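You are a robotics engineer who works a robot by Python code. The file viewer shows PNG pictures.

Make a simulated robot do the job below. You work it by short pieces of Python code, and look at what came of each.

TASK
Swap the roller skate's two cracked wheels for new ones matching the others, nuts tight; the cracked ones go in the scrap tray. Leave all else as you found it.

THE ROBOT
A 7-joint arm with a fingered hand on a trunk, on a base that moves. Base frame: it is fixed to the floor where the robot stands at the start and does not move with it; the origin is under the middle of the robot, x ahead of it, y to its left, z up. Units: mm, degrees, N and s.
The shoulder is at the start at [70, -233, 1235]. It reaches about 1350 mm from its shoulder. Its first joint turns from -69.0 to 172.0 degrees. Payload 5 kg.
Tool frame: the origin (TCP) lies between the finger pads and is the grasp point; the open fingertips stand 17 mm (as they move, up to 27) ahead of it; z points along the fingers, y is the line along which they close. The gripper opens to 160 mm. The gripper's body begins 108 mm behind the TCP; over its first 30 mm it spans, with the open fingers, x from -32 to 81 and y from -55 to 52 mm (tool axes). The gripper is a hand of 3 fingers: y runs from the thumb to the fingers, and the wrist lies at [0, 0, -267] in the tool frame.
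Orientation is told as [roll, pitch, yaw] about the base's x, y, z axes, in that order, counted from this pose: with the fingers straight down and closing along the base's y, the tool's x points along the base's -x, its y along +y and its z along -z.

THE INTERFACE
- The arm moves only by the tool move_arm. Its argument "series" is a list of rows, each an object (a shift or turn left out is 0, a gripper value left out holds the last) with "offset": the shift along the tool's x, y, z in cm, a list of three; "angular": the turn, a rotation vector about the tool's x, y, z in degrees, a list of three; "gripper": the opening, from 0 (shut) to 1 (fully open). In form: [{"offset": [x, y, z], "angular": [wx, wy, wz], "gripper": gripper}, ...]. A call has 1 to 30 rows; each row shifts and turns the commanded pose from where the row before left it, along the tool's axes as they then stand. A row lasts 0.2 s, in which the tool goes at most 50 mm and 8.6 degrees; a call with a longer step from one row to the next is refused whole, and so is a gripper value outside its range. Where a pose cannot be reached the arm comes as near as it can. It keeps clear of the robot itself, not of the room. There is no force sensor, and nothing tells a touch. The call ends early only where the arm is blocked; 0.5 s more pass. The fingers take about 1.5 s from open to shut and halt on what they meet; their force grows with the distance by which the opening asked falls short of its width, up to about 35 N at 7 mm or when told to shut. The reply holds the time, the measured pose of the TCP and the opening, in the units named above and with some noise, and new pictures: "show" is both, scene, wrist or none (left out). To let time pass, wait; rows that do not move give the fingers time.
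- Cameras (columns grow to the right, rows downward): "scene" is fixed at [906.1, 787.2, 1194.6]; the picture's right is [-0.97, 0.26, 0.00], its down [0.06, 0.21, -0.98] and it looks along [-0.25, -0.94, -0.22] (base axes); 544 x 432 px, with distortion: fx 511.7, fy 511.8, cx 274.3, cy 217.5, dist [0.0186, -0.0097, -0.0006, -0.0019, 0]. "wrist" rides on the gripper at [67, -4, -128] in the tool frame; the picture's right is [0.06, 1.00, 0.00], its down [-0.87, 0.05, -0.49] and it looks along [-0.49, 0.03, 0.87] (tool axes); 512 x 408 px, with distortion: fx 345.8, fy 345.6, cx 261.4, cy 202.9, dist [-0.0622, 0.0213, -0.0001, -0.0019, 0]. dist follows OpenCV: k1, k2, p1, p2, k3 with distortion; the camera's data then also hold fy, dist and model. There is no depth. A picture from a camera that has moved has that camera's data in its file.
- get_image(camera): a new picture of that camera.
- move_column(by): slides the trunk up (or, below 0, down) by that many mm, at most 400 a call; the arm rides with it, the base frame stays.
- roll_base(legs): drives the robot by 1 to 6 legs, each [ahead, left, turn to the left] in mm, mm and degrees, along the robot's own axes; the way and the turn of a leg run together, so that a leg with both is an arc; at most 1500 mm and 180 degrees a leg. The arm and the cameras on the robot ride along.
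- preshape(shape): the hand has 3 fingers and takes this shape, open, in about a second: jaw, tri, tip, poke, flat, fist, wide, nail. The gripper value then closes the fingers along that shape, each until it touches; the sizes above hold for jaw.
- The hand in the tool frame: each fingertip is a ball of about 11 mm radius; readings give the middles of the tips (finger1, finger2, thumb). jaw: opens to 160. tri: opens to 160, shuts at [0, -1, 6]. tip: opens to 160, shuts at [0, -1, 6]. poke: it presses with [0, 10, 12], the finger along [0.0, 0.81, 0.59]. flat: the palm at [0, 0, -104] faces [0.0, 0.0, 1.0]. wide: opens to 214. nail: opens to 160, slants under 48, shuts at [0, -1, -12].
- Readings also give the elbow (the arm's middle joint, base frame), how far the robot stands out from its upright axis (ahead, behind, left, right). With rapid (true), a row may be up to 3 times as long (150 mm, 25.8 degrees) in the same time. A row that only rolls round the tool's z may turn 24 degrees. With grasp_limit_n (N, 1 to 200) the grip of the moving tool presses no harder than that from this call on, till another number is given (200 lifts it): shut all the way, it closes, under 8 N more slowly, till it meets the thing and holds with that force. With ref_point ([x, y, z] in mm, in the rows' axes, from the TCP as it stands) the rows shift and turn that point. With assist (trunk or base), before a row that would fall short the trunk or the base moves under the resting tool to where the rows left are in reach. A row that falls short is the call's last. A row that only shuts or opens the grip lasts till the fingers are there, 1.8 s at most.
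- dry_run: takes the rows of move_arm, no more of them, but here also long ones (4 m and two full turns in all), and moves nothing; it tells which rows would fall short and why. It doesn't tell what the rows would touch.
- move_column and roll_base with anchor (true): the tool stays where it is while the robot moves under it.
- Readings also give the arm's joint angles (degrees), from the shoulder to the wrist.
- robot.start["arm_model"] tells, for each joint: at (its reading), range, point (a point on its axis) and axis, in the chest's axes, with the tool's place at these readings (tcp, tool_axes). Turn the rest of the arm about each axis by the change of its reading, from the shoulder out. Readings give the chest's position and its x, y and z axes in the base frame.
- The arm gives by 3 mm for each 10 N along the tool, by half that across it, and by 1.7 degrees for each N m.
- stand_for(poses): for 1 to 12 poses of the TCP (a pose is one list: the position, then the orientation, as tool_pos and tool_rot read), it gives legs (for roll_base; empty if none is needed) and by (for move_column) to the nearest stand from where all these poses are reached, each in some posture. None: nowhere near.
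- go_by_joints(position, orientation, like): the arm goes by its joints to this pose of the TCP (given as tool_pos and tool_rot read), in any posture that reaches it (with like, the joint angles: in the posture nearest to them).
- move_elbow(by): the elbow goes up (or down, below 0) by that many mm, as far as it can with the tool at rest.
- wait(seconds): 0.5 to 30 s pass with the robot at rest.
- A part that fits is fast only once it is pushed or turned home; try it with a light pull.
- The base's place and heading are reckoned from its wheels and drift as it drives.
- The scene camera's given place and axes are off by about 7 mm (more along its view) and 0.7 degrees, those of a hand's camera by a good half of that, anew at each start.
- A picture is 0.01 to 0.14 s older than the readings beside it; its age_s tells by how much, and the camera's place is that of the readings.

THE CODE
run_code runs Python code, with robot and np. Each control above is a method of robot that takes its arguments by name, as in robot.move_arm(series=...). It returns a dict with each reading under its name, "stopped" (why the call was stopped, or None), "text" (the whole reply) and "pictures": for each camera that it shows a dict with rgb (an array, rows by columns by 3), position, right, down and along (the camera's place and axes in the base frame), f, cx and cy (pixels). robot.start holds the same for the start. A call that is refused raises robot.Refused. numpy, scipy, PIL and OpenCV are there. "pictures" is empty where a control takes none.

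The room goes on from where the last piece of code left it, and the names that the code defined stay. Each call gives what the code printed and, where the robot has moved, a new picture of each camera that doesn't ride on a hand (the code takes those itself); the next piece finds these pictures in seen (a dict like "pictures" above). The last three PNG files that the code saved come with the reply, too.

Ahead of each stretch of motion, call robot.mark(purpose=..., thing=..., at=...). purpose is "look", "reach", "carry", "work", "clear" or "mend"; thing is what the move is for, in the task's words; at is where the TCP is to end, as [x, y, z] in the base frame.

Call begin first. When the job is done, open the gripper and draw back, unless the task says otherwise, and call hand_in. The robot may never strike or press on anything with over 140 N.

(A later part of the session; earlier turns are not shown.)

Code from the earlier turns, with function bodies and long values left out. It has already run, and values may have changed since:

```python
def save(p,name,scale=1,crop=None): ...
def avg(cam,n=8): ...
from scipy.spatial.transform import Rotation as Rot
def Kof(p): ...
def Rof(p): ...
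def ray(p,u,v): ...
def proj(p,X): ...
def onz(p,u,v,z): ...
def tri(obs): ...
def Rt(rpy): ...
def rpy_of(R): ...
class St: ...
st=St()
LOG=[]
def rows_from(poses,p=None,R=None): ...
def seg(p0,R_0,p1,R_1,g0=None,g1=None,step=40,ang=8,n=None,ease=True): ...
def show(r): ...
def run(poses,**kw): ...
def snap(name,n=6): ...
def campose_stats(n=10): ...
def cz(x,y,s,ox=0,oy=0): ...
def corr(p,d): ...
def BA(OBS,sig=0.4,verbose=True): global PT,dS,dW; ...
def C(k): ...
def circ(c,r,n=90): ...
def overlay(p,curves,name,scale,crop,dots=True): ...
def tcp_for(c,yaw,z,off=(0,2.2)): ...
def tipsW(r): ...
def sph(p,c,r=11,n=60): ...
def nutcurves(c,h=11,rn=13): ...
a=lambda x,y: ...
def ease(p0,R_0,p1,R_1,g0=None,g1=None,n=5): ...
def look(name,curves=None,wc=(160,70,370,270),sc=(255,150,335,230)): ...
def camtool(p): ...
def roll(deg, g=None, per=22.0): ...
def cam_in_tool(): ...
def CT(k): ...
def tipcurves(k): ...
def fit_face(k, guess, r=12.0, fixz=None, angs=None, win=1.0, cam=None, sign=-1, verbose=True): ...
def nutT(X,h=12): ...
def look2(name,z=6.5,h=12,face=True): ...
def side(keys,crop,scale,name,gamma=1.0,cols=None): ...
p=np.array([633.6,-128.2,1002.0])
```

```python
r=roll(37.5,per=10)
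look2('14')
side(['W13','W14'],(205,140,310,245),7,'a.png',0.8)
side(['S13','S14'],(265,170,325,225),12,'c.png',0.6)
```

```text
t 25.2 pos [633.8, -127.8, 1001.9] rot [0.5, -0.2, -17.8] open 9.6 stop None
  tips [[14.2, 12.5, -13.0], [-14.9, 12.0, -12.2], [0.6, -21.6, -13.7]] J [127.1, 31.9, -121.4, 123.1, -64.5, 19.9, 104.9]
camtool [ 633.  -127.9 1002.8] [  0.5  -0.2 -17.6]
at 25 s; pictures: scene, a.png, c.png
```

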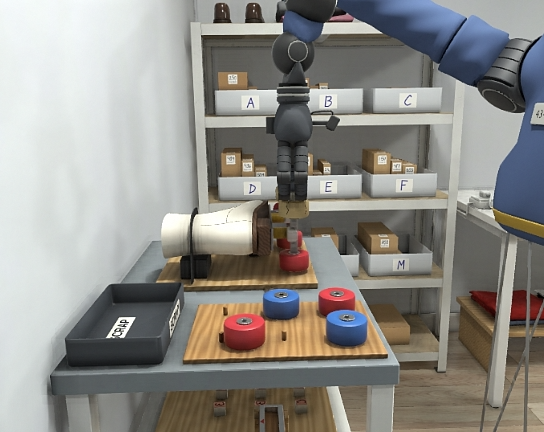

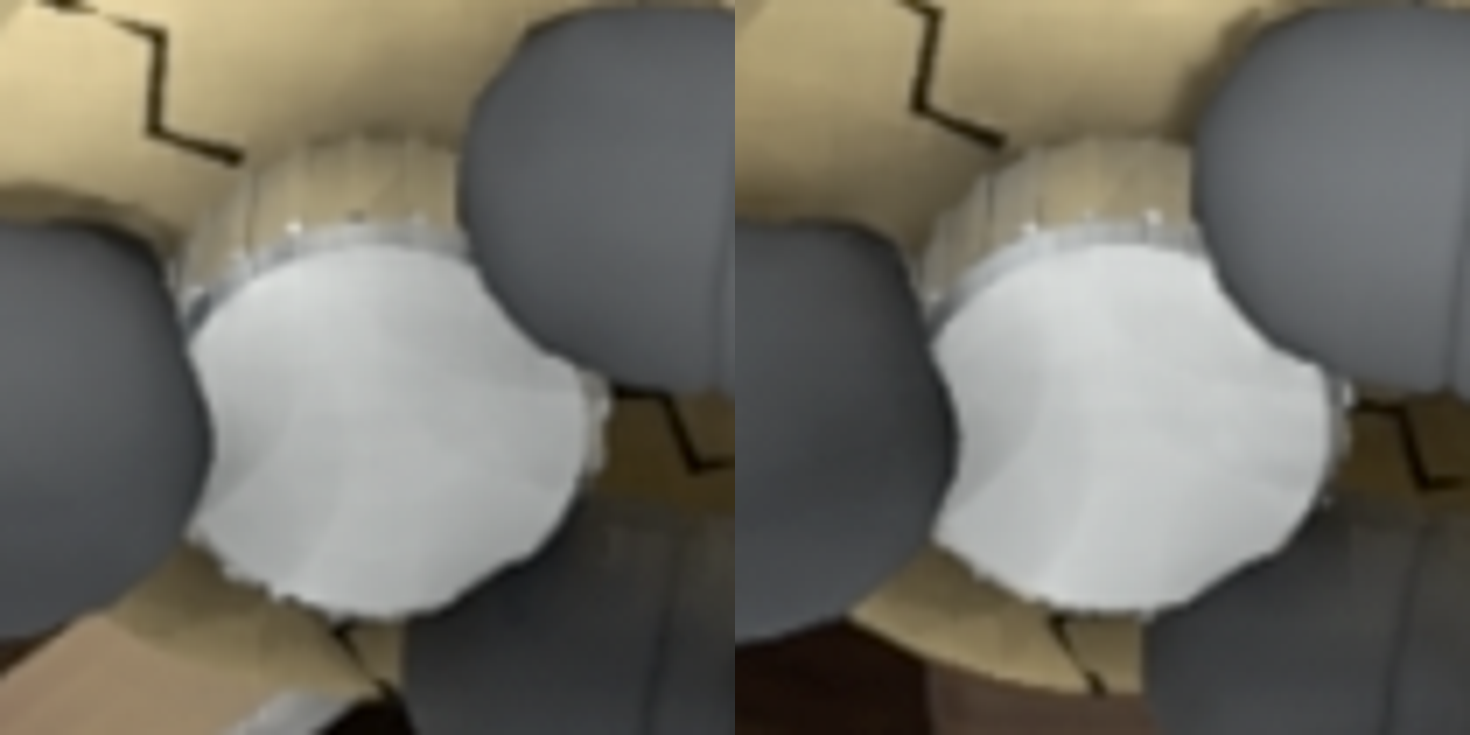

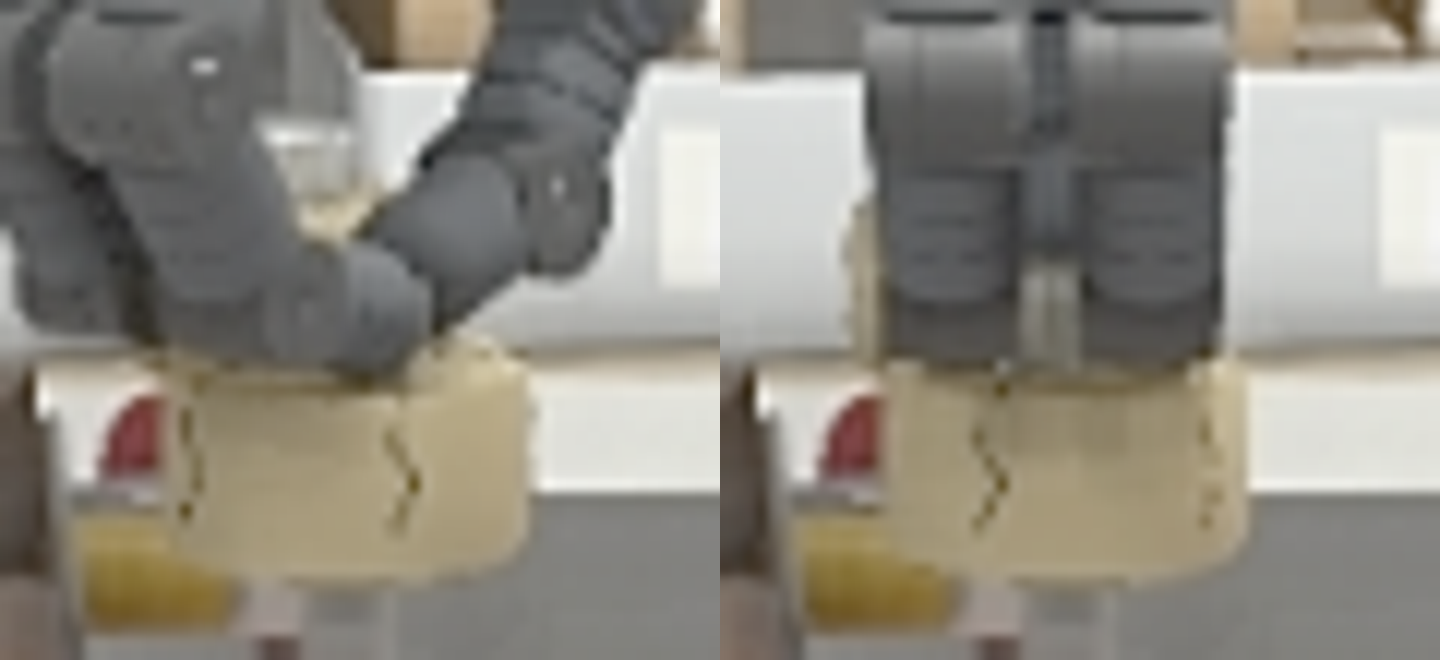

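```python
r=roll(266,per=20.5)
look2('15')
side(['W14','W15'],(195,110,320,245),6,'a.png',0.8)
side(['S12','S15'],(265,170,325,225),12,'c.png',0.6)
print(r['text'])
```

```text
t 28.1 pos [633.1, -128.3, 1001.8] rot [0.0, 0.3, -111.8] open 9.3 stop None
  tips [[14.4, 12.8, -11.9], [-15.5, 11.0, -13.0], [0.4, -19.8, -14.2]] J [139.3, 22.8, -139.8, 123.8, -44.8, 23.8, -157.6]
camtool [ 631.8 -128.4 1001.4] [  -0.1    0.4 -111.8]
time: 28.1
tool_pos: [633.1, -128.3, 1001.8]
tool_rot: [0.0, 0.3, -111.8]
opening: 9.3
shape: nail
fingertips: [[14.4, 12.8, -11.9], [-15.5, 11.0, -13.0], [0.4, -19.8, -14.2]]
joint angles: [139.3, 22.8, -139.8, 123.8, -44.8, 23.8, -157.6]
elbow: [439.4, -430.5, 1612.6]
joints allow a turn about the tool's z of: [330.0, -10.0]
trunk travel left (down, up): [-625.0, 315.0]
robot x, y, heading: [-1.4, -2.0, -0.1]
stands out: [716.0, 280.0, 280.0, 528.0]
chest position: [3.6, -3.1, 1234.8]
chest axes: [[1.0, -0.0001, -0.0032], [0.0001, 1.0, 0.0031], [0.0032, -0.0031, 1.0]]
at 28 s; pictures: scene, a.png, c.png
```

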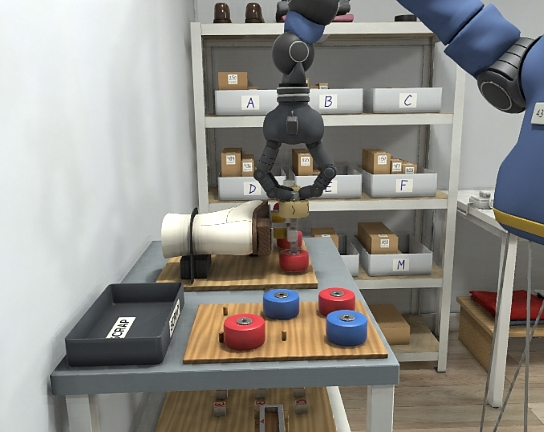

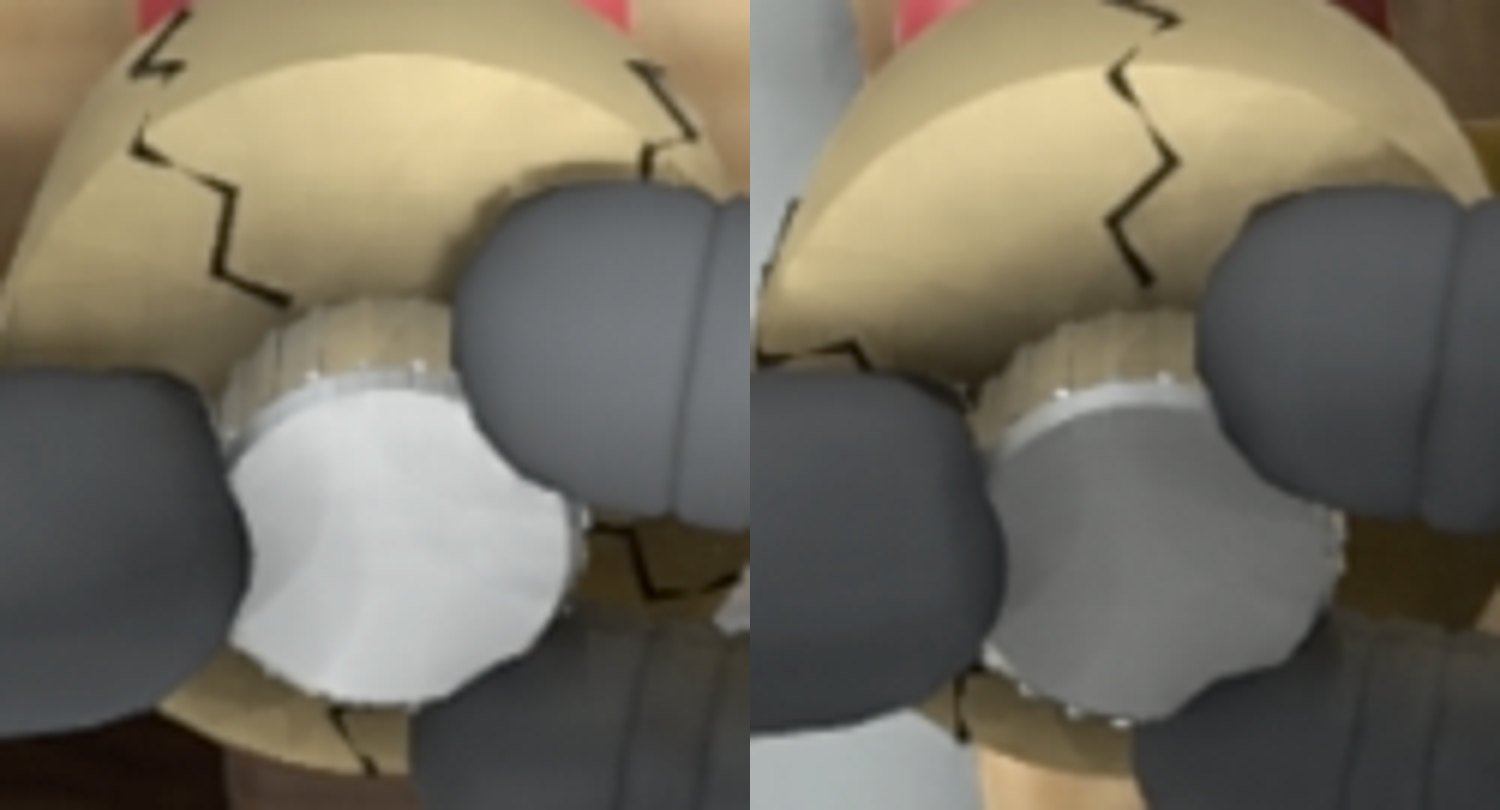

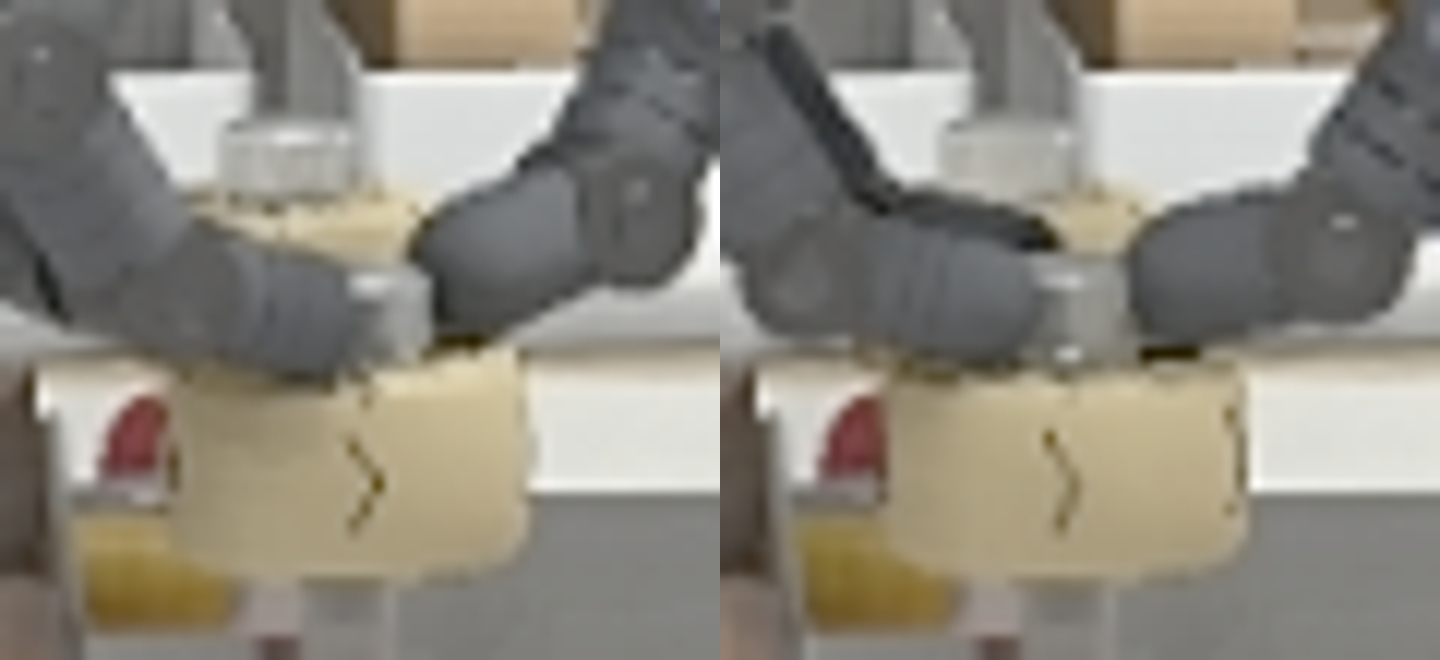

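```python
p=st.p+[0,0,4.5]
r=run(ease(st.p,st.R,p,st.R,n=2))
look2('16')
side(['W15','W16'],(195,110,320,245),6,'a.png',0.8)
side(['S15','S16'],(265,170,325,225),12,'c.png',0.6)
```

```text
t 28.8 pos [632.1, -129.2, 1001.2] rot [-0.2, 0.4, -112.0] open 8.6 stop None
  tips [[14.9, 13.0, -11.8], [-15.2, 11.5, -11.5], [0.4, -19.8, -14.2]] J [137.8, 24.4, -137.2, 123.7, -47.9, 23.5, -158.1]
camtool [ 632.3 -127.3 1001.8] [  -0.3    0.5 -111.8]
at 29 s; pictures: scene, a.png, c.png
```

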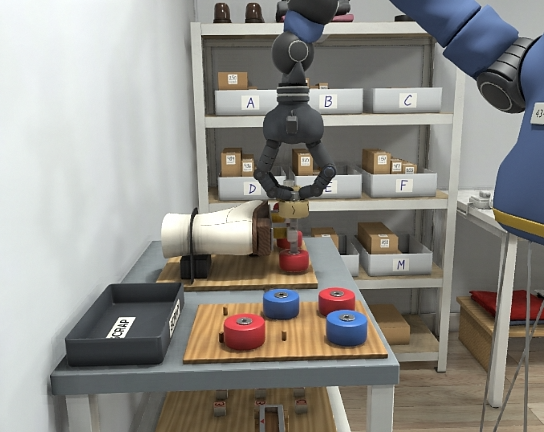

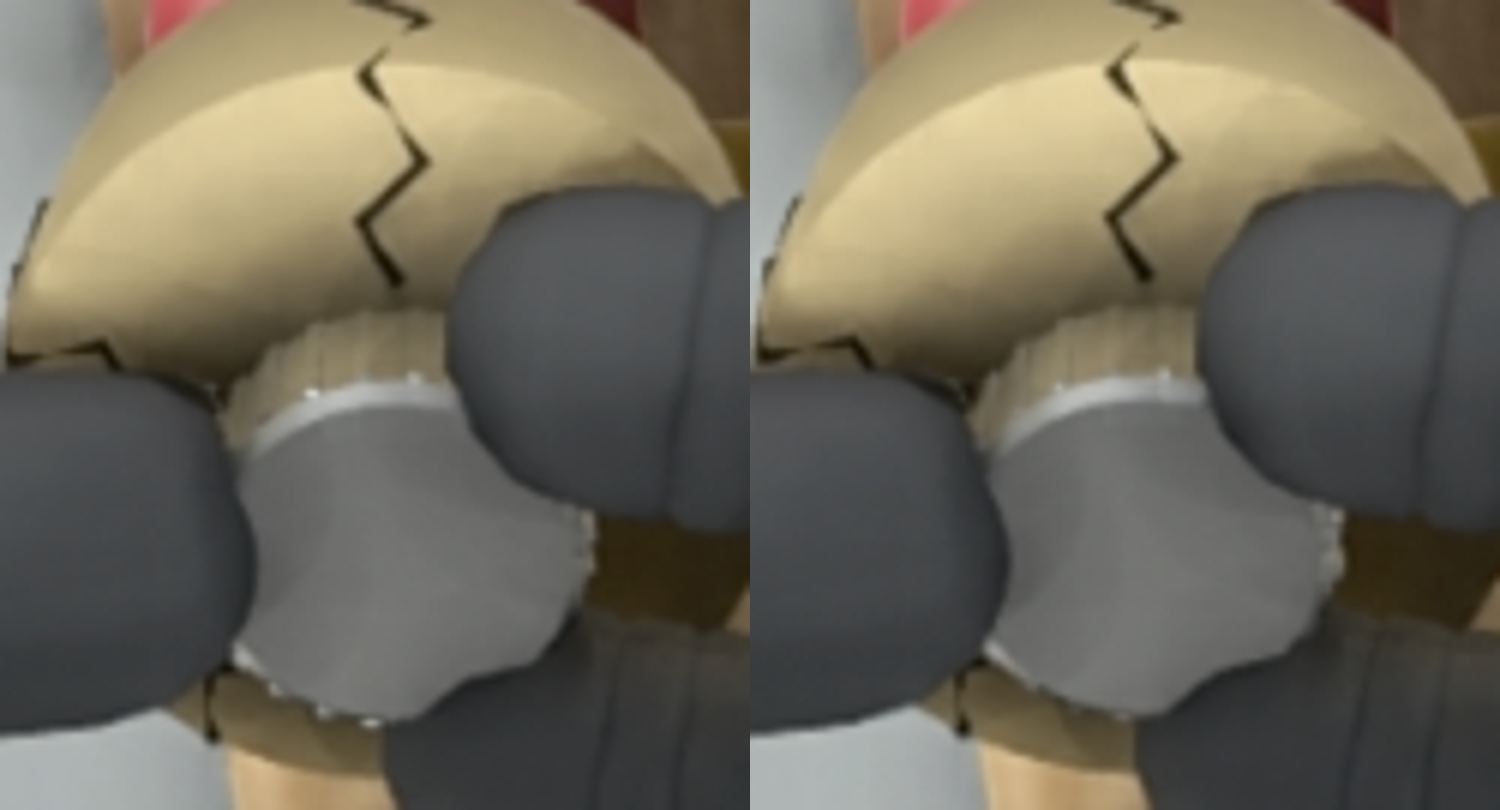

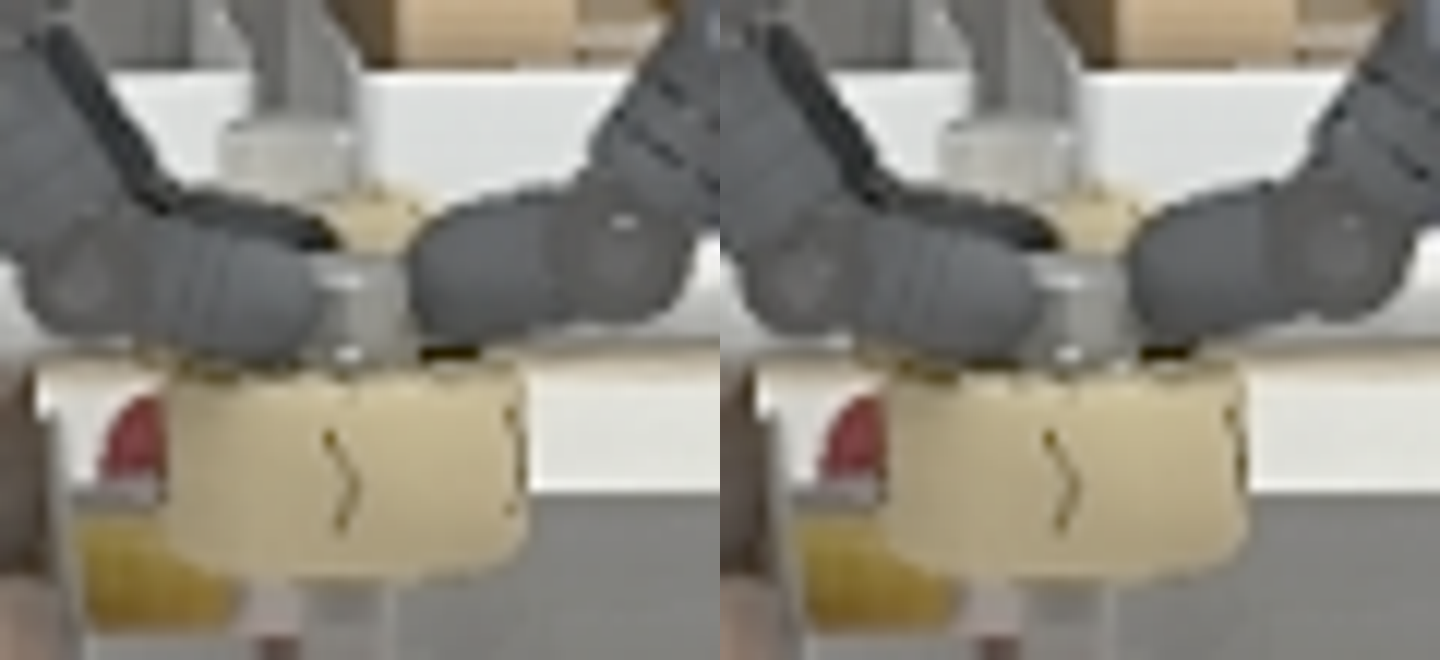

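```python
class Seq:
    def __init__(s): s.p=st.p.copy(); s.R=st.R.copy(); s.rows=[]
    def add(s,poses):
        s.rows+=rows_from(poses,s.p,s.R); s.p,s.R=poses[-1][0].copy(),poses[-1][1].copy(); return s
    def to(s,p,R=None,n=2,g=None,g0=None):
        return s.add(ease(s.p,s.R,np.array(p,float),s.R if R is None else R,g0=None if g0 is None else g0/160,g1=None if g is None else g/160,n=n))
    def dz(s,d,n=1,g=None): return s.to(s.p+[0,0,d],n=n,g=g)
    def grip(s,mm): s.rows.append({'gripper':mm/160}); return s
    def rest(s,n): s.rows+=[{'offset':[0,0,0]} for _ in range(n)]; return s
    def roll(s,deg,per=23.5,soft=False):
        n=int(np.ceil(abs(deg)/per)); w=np.ones(n)
        if soft:
            n=int(np.ceil(abs(deg)/per+1)); w=np.ones(n); w[:2]=[.33,.67]
        for a in w/w.sum()*deg: s.rows.append({'angular':[0,0,-float(a)]})
        s.R=s.R@Rot.from_rotvec([0,0,-deg],degrees=True).as_matrix(); return s
    def go(s,**kw):
        for i in range(0,len(s.rows),30):
            r=robot.move_arm(series=s.rows[i:i+30],**kw); st.last=r; LOG.append(r)
            if r['stopped']:
                print('STOPPED',r['text']); st.p=np.array(r['tool_pos']); st.R=Rt(r['tool_rot']); return r
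        st.p,st.R=s.p,s.R; show(r); print('  cmd',st.p,rpy_of(st.R)); return r
r=Seq().grip(34).roll(-326).dz(-4).grip(0).rest(2).go()
look2('17')
side(['W16','W17'],(195,110,320,245),6,'a.png',0.8)
side(['S16','S17'],(265,170,325,225),12,'c.png',0.6)
```

```text
t 34.8 pos [633.4, -129.4, 1003.3] rot [0.1, 0.4, -78.0] open 23.5 stop None
  tips [[15.3, 14.4, -11.9], [-14.9, 25.1, -11.2], [0.3, -27.0, -13.6]] J [120.0, 34.7, -111.7, 122.2, -73.4, 18.3, 163.6]
  cmd [ 633.6 -128.2 1002.5] [  0.   0. -78.]
camtool [ 635.5 -126.6 1001.6] [  0.1   0.5 -77.9]
at 35 s; pictures: scene, a.png, c.png
```

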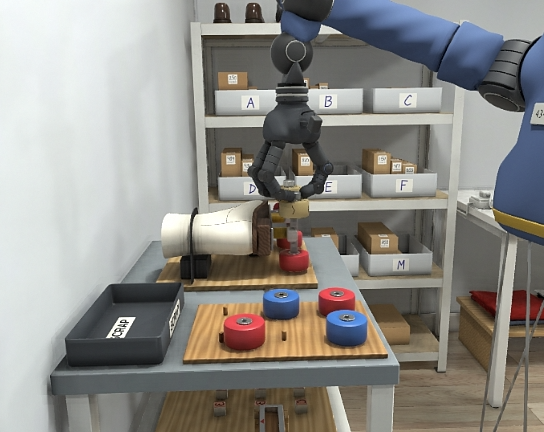

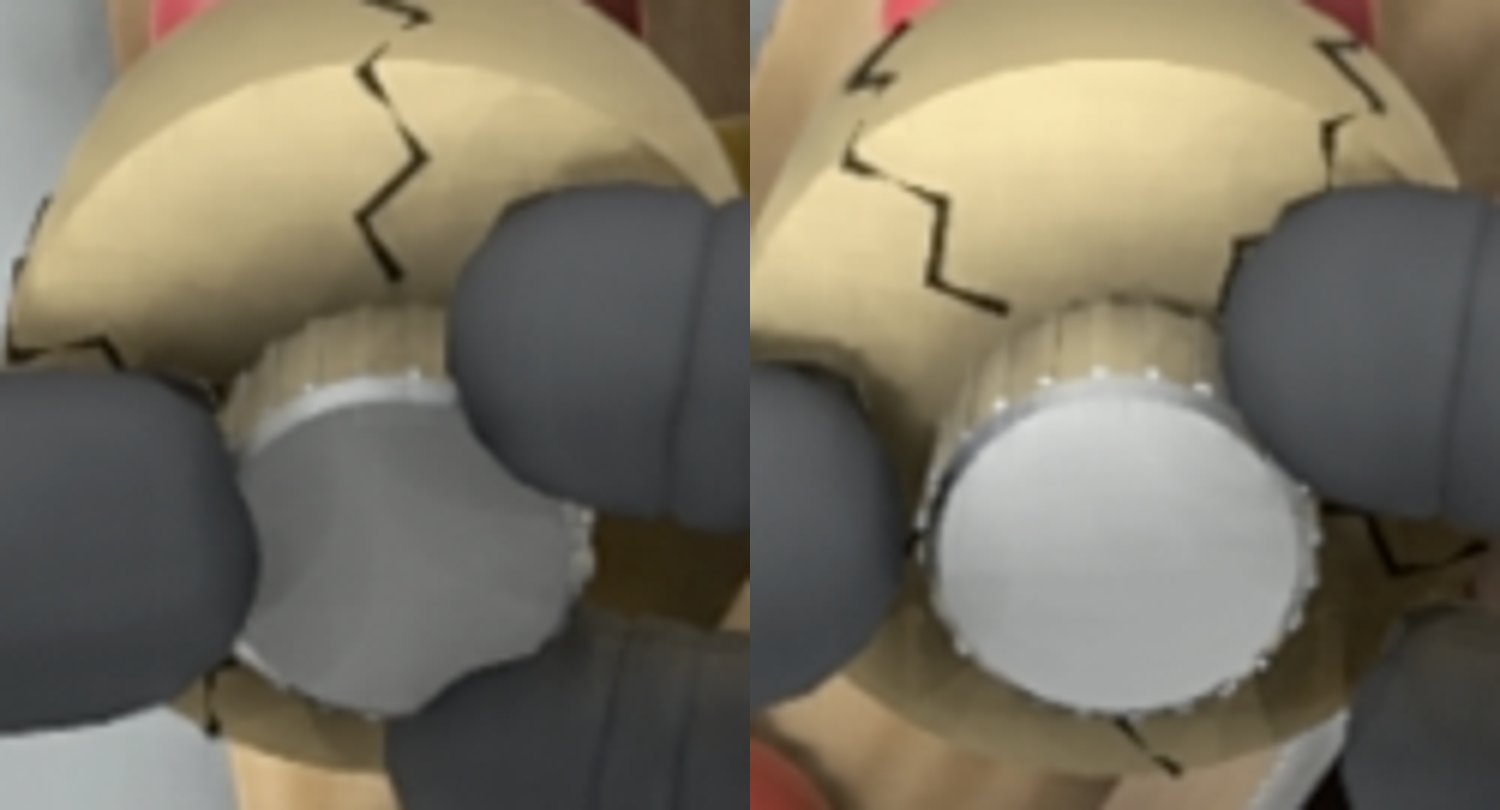

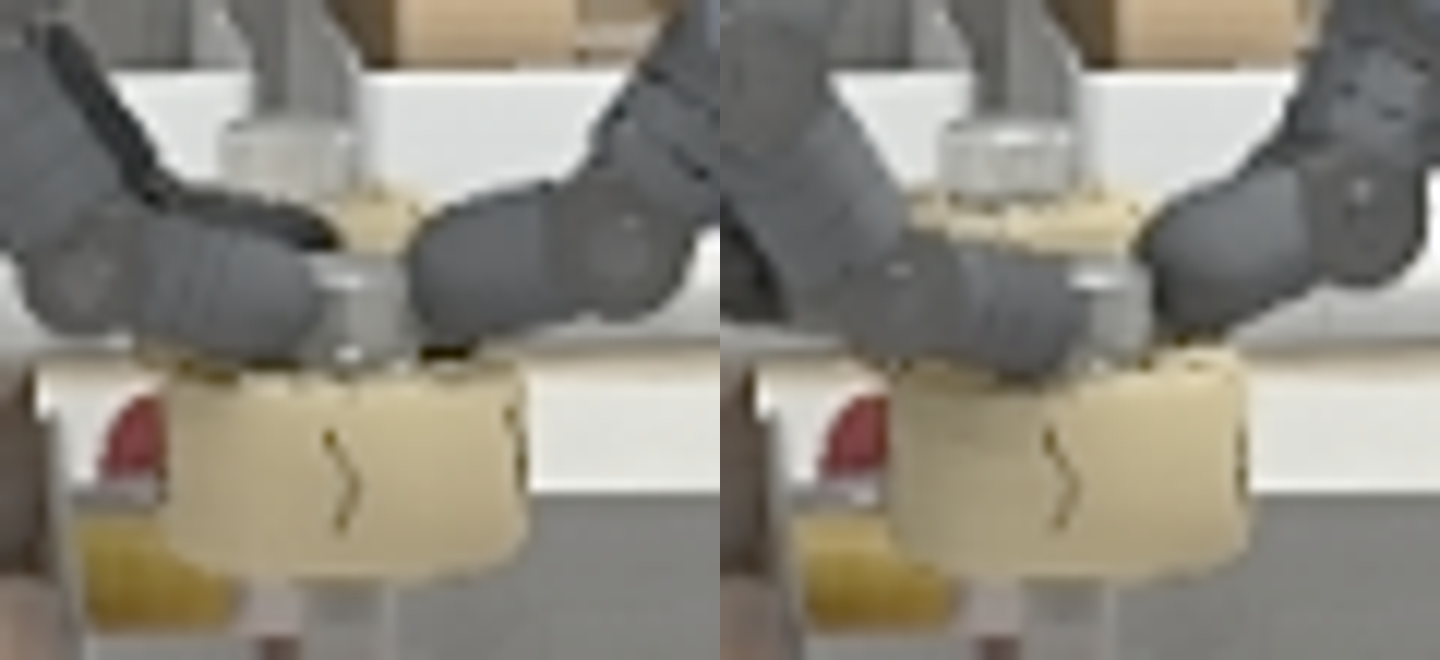

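```python
r=Seq().dz(1.5).rest(3).go()
look2('18')
side(['W17','W18'],(195,110,320,245),6,'a.png',0.8)
side(['S17','S18'],(265,170,325,225),12,'c.png',0.6)
```

```text
t 35.8 pos [631.4, -128.8, 1002.7] rot [0.2, 0.2, -77.9] open 13.3 stop None
  tips [[14.6, 11.5, -11.9], [-16.0, 14.7, -15.5], [0.0, -20.8, -14.5]] J [121.3, 34.2, -113.6, 122.6, -71.8, 18.4, 164.1]
  cmd [ 633.6 -128.2 1004. ] [  0.   0. -78.]
camtool [ 634.4 -126.5 1002.5] [  0.2   0.3 -78.1]
at 36 s; pictures: scene, a.png, c.png
```

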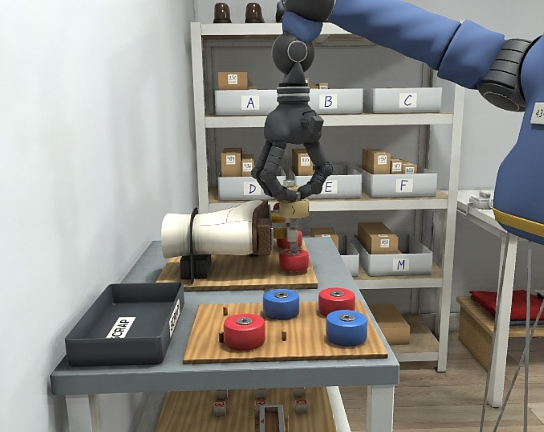

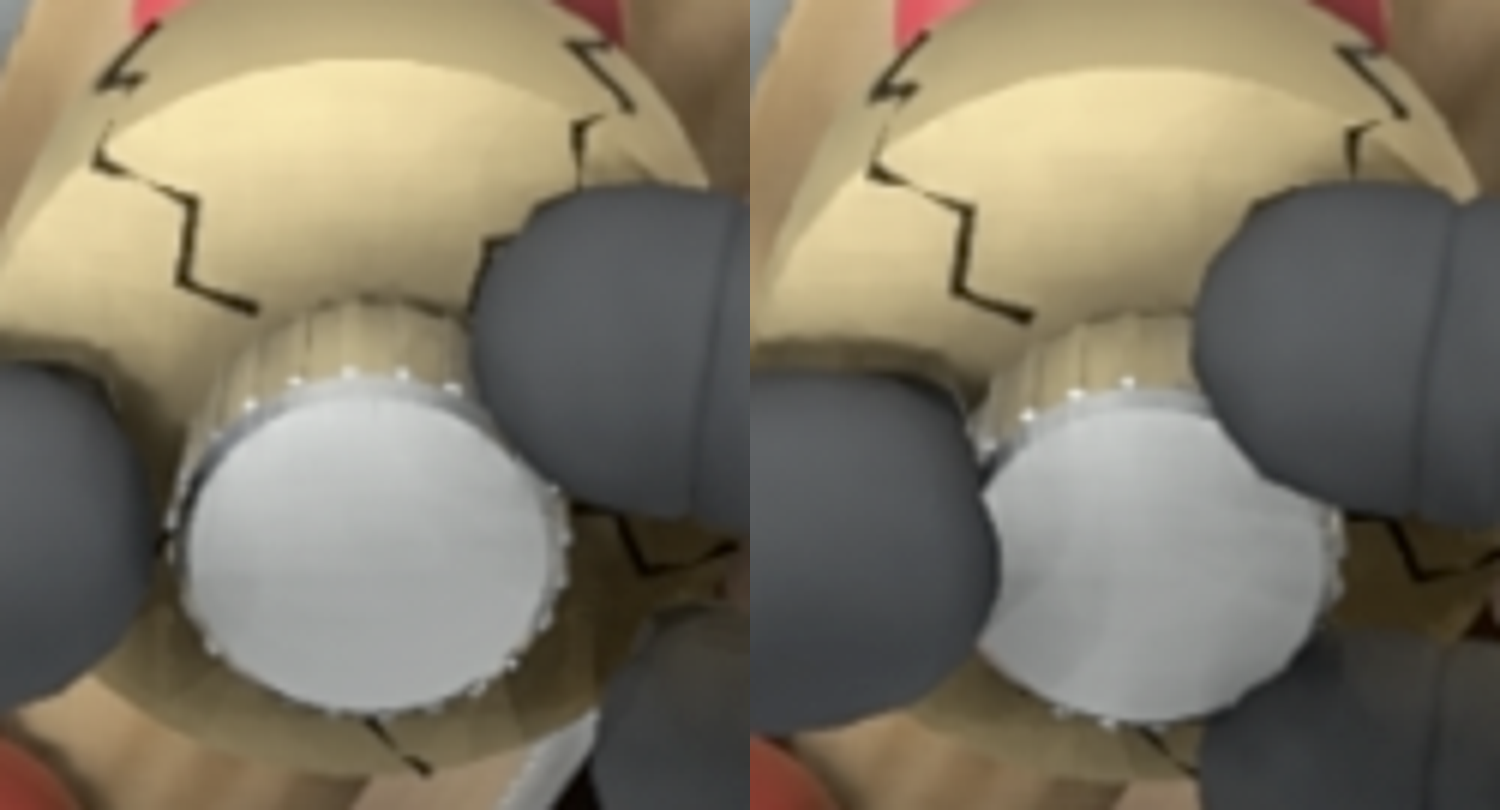

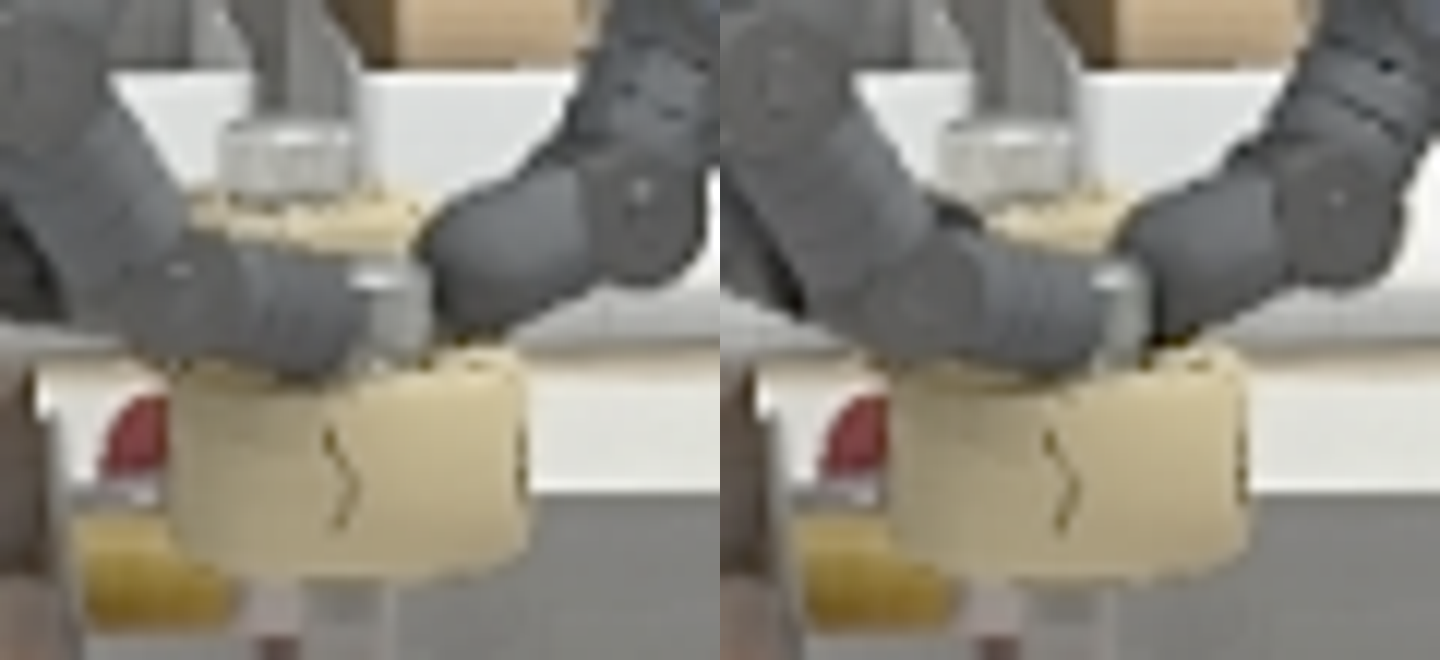

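```python
r=Seq().dz(2.5).roll(326,per=22,soft=True).go()
look2('19')
side(['W18','W19'],(195,110,320,245),6,'a.png',0.8)
side(['S16','S19'],(265,170,325,225),12,'c.png',0.6)
```

```text
t 39.8 pos [632.2, -129.7, 1005.3] rot [-0.1, -0.2, -111.6] open 11.4 stop None
  tips [[14.5, 12.8, -11.0], [-16.0, 14.7, -15.5], [-0.2, -19.8, -13.6]] J [135.9, 25.7, -134.0, 123.4, -51.8, 23.3, -158.9]
  cmd [ 633.6 -128.2 1006.5] [   0.    0. -112.]
camtool [ 632.7 -127.  1003.9] [  -0.1   -0.2 -111.5]
at 40 s; pictures: scene, a.png, c.png
```

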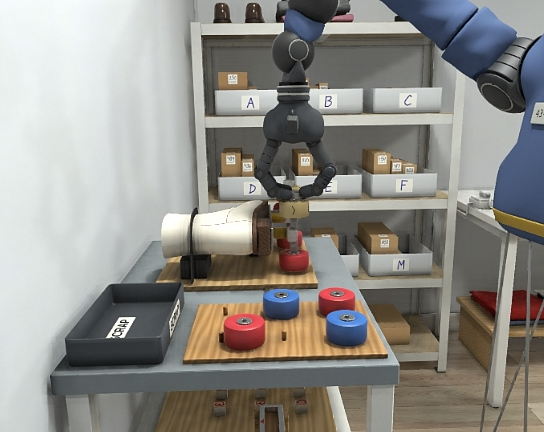

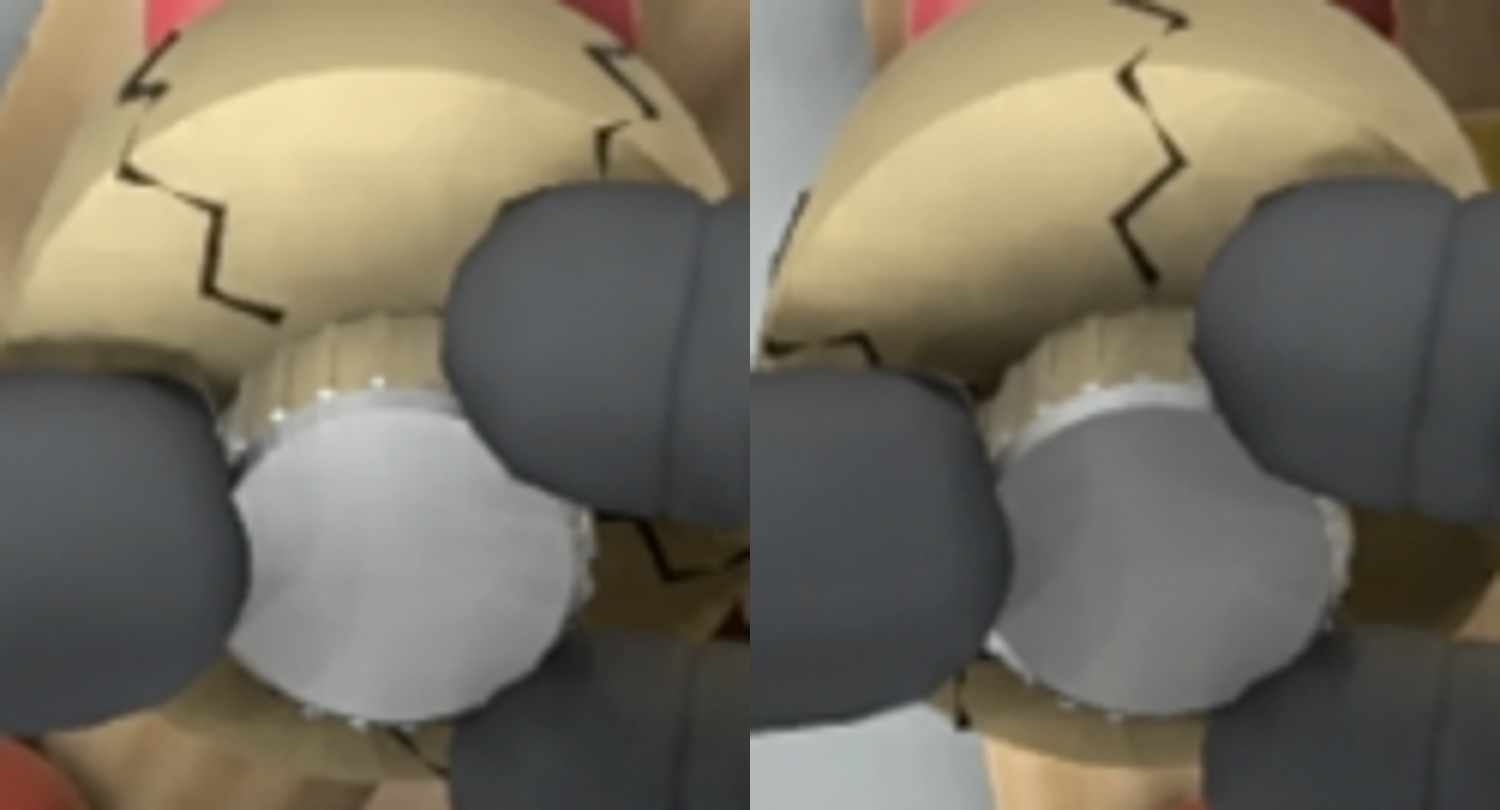

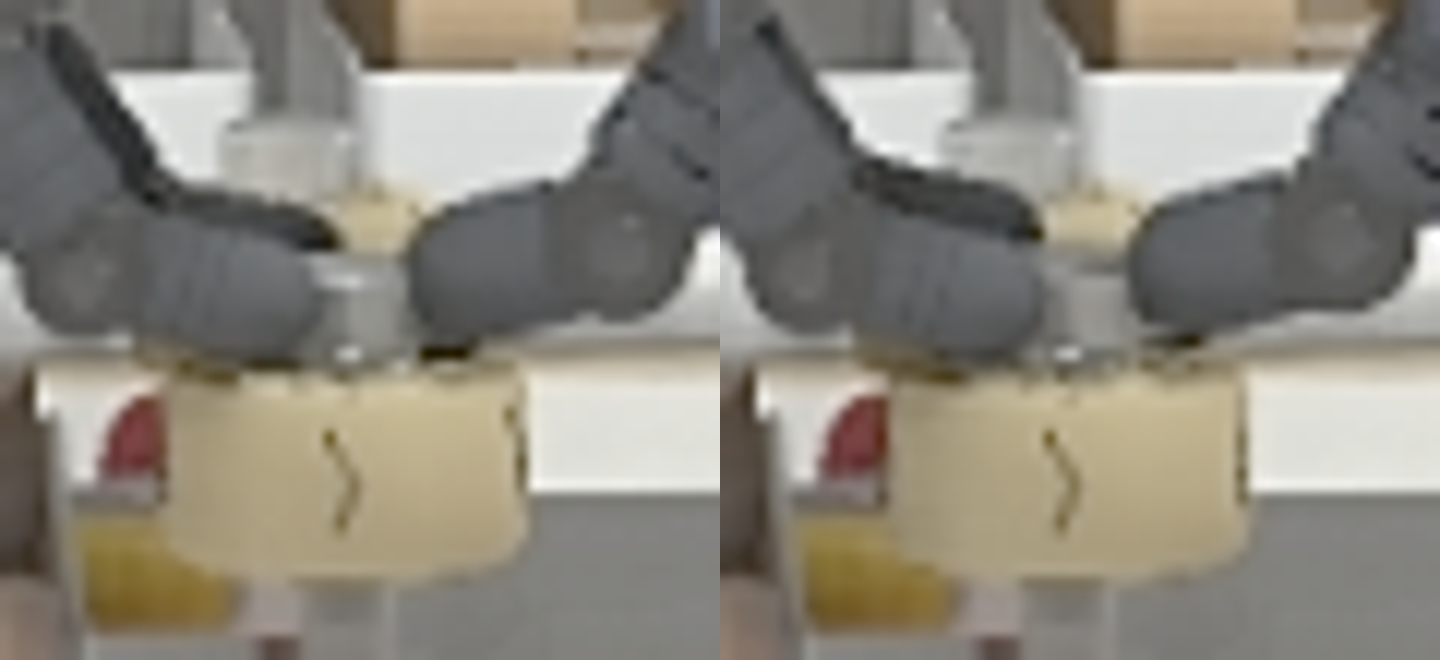

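```python
r=Seq().dz(3.5,n=2).go()
look2('20')
side(['W19','W20'],(195,110,320,245),6,'a.png',0.8)
side(['S19','S20'],(265,170,325,225),12,'c.png',0.6)
```

```text
t 40.4 pos [632.5, -129.1, 1005.4] rot [-0.2, -0.3, -111.8] open 11.2 stop None
  tips [[14.5, 12.8, -11.0], [-15.2, 15.0, -14.7], [0.3, -19.6, -12.3]] J [133.9, 27.5, -130.7, 123.3, -55.4, 23.0, -159.4]
  cmd [ 633.6 -128.2 1010. ] [   0.    0. -112.]
camtool [ 631.6 -127.3 1004. ] [  -0.3   -0.2 -111.8]
at 40 s; pictures: scene, a.png, c.png
```

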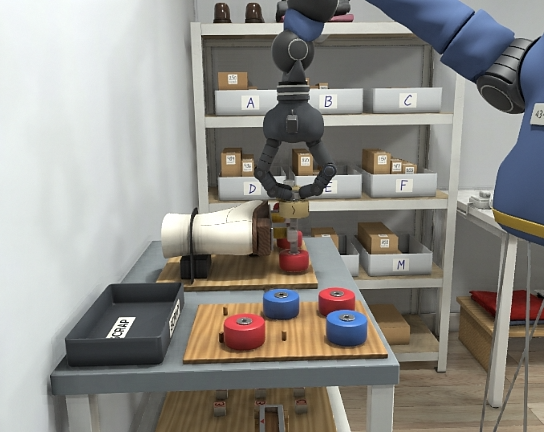

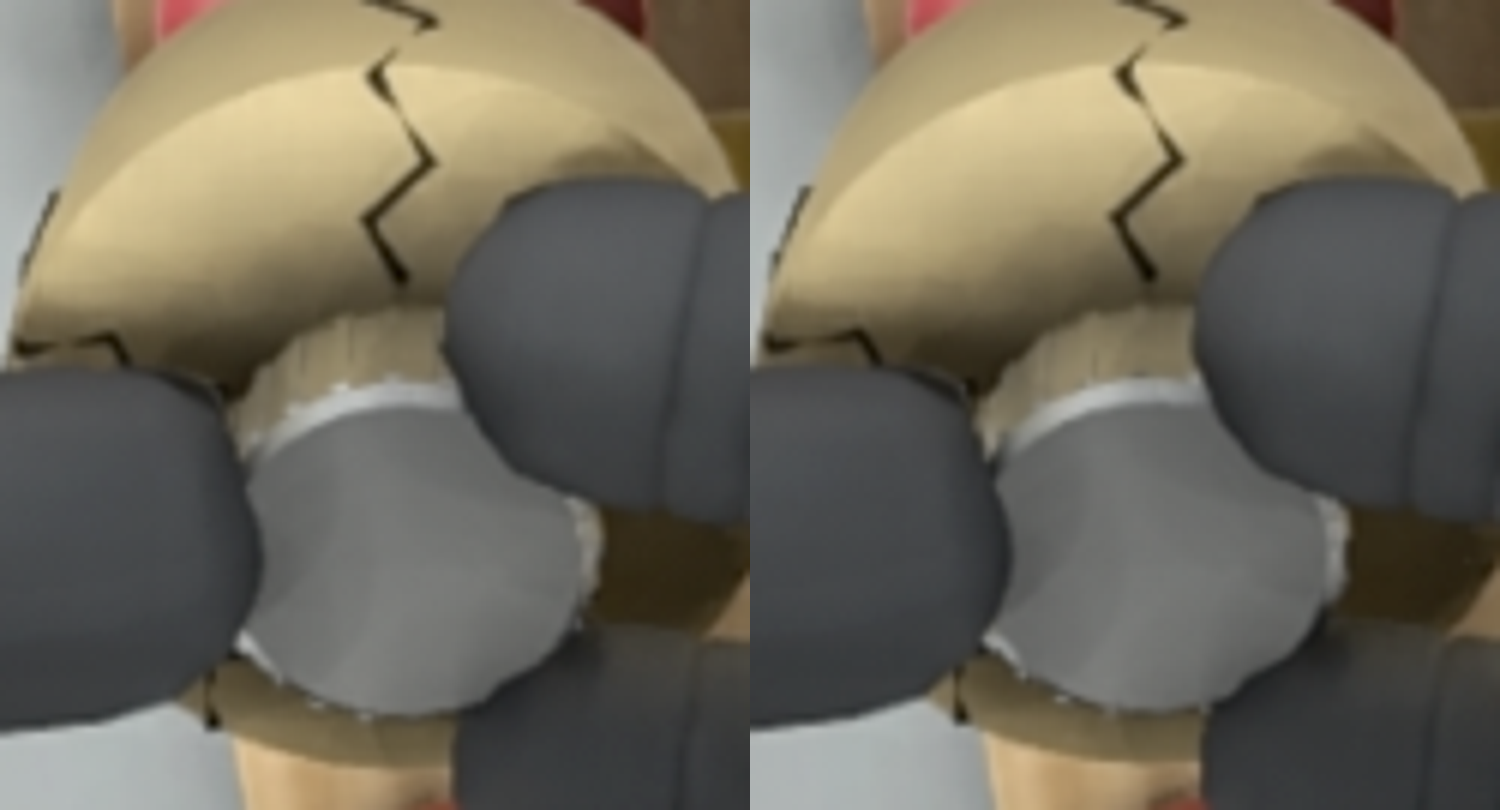

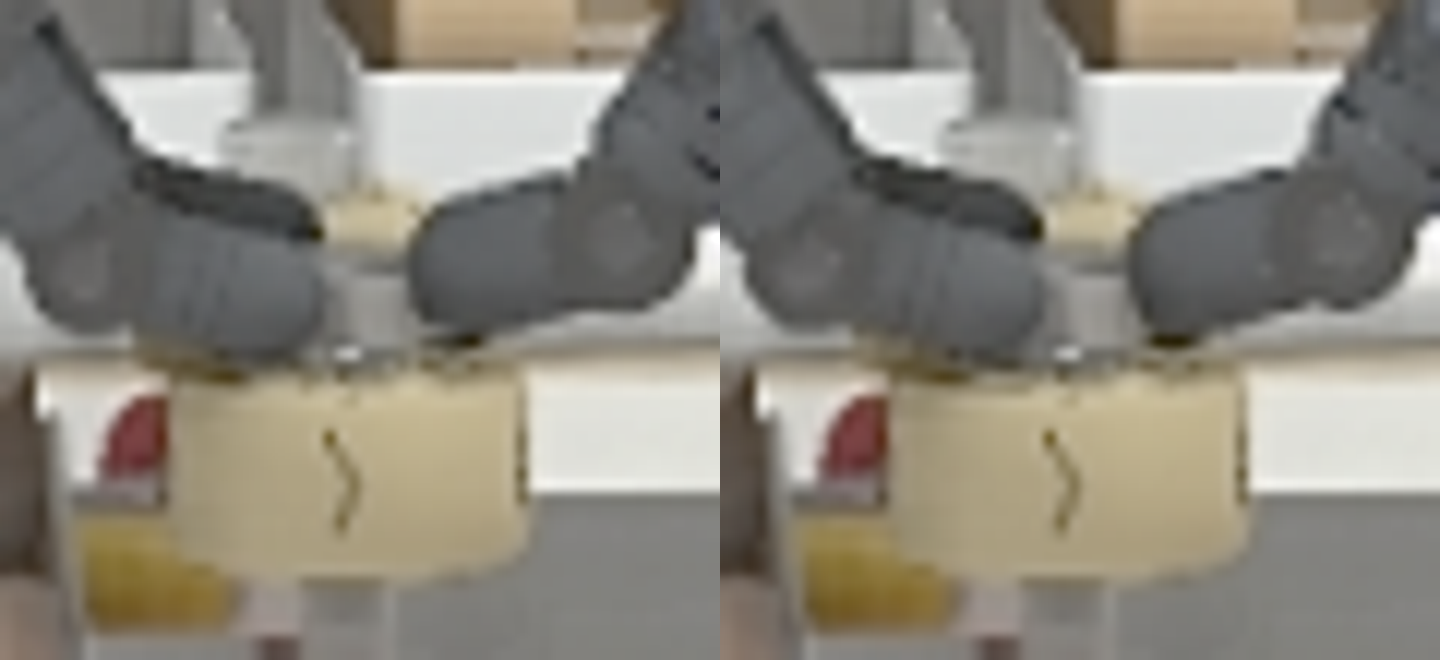

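```python
r=Seq().grip(33).dz(-4.7).roll(-326).grip(0).rest(3).go()
t=np.array(r['fingertips'])
if abs(t[0,1]-t[1,1])<5 and r['opening']<19:
    r=Seq().dz(5).roll(326,per=22,soft=True).go()
look2('21')
side(['W20','W21'],(195,110,320,245),6,'a.png',0.8)
side(['S20','S21'],(265,170,325,225),12,'c.png',0.6)
```

```text
t 47.5 pos [633.6, -127.0, 1005.7] rot [0.4, 0.1, -78.0] open 11.6 stop None
  tips [[15.5, 12.6, -12.2], [-14.7, 13.8, -12.1], [0.0, -22.5, -13.4]] J [118.9, 34.8, -110.0, 122.3, -75.1, 17.8, 163.7]
  cmd [ 633.6 -128.2 1005.3] [  0.   0. -78.]
t 51.5 pos [634.3, -127.6, 1008.5] rot [0.4, 0.3, -111.8] open 9.5 stop None
  tips [[14.7, 12.9, -11.0], [-14.9, 14.1, -11.4], [-0.2, -21.7, -14.7]] J [134.8, 27.2, -131.8, 123.5, -54.1, 22.6, -159.2]
  cmd [ 633.6 -128.2 1010.3] [   0.    0. -112.]
camtool [ 634.4 -126.7 1008.3] [   0.4    0.3 -111.8]
at 51 s; pictures: scene, a.png, c.png
```

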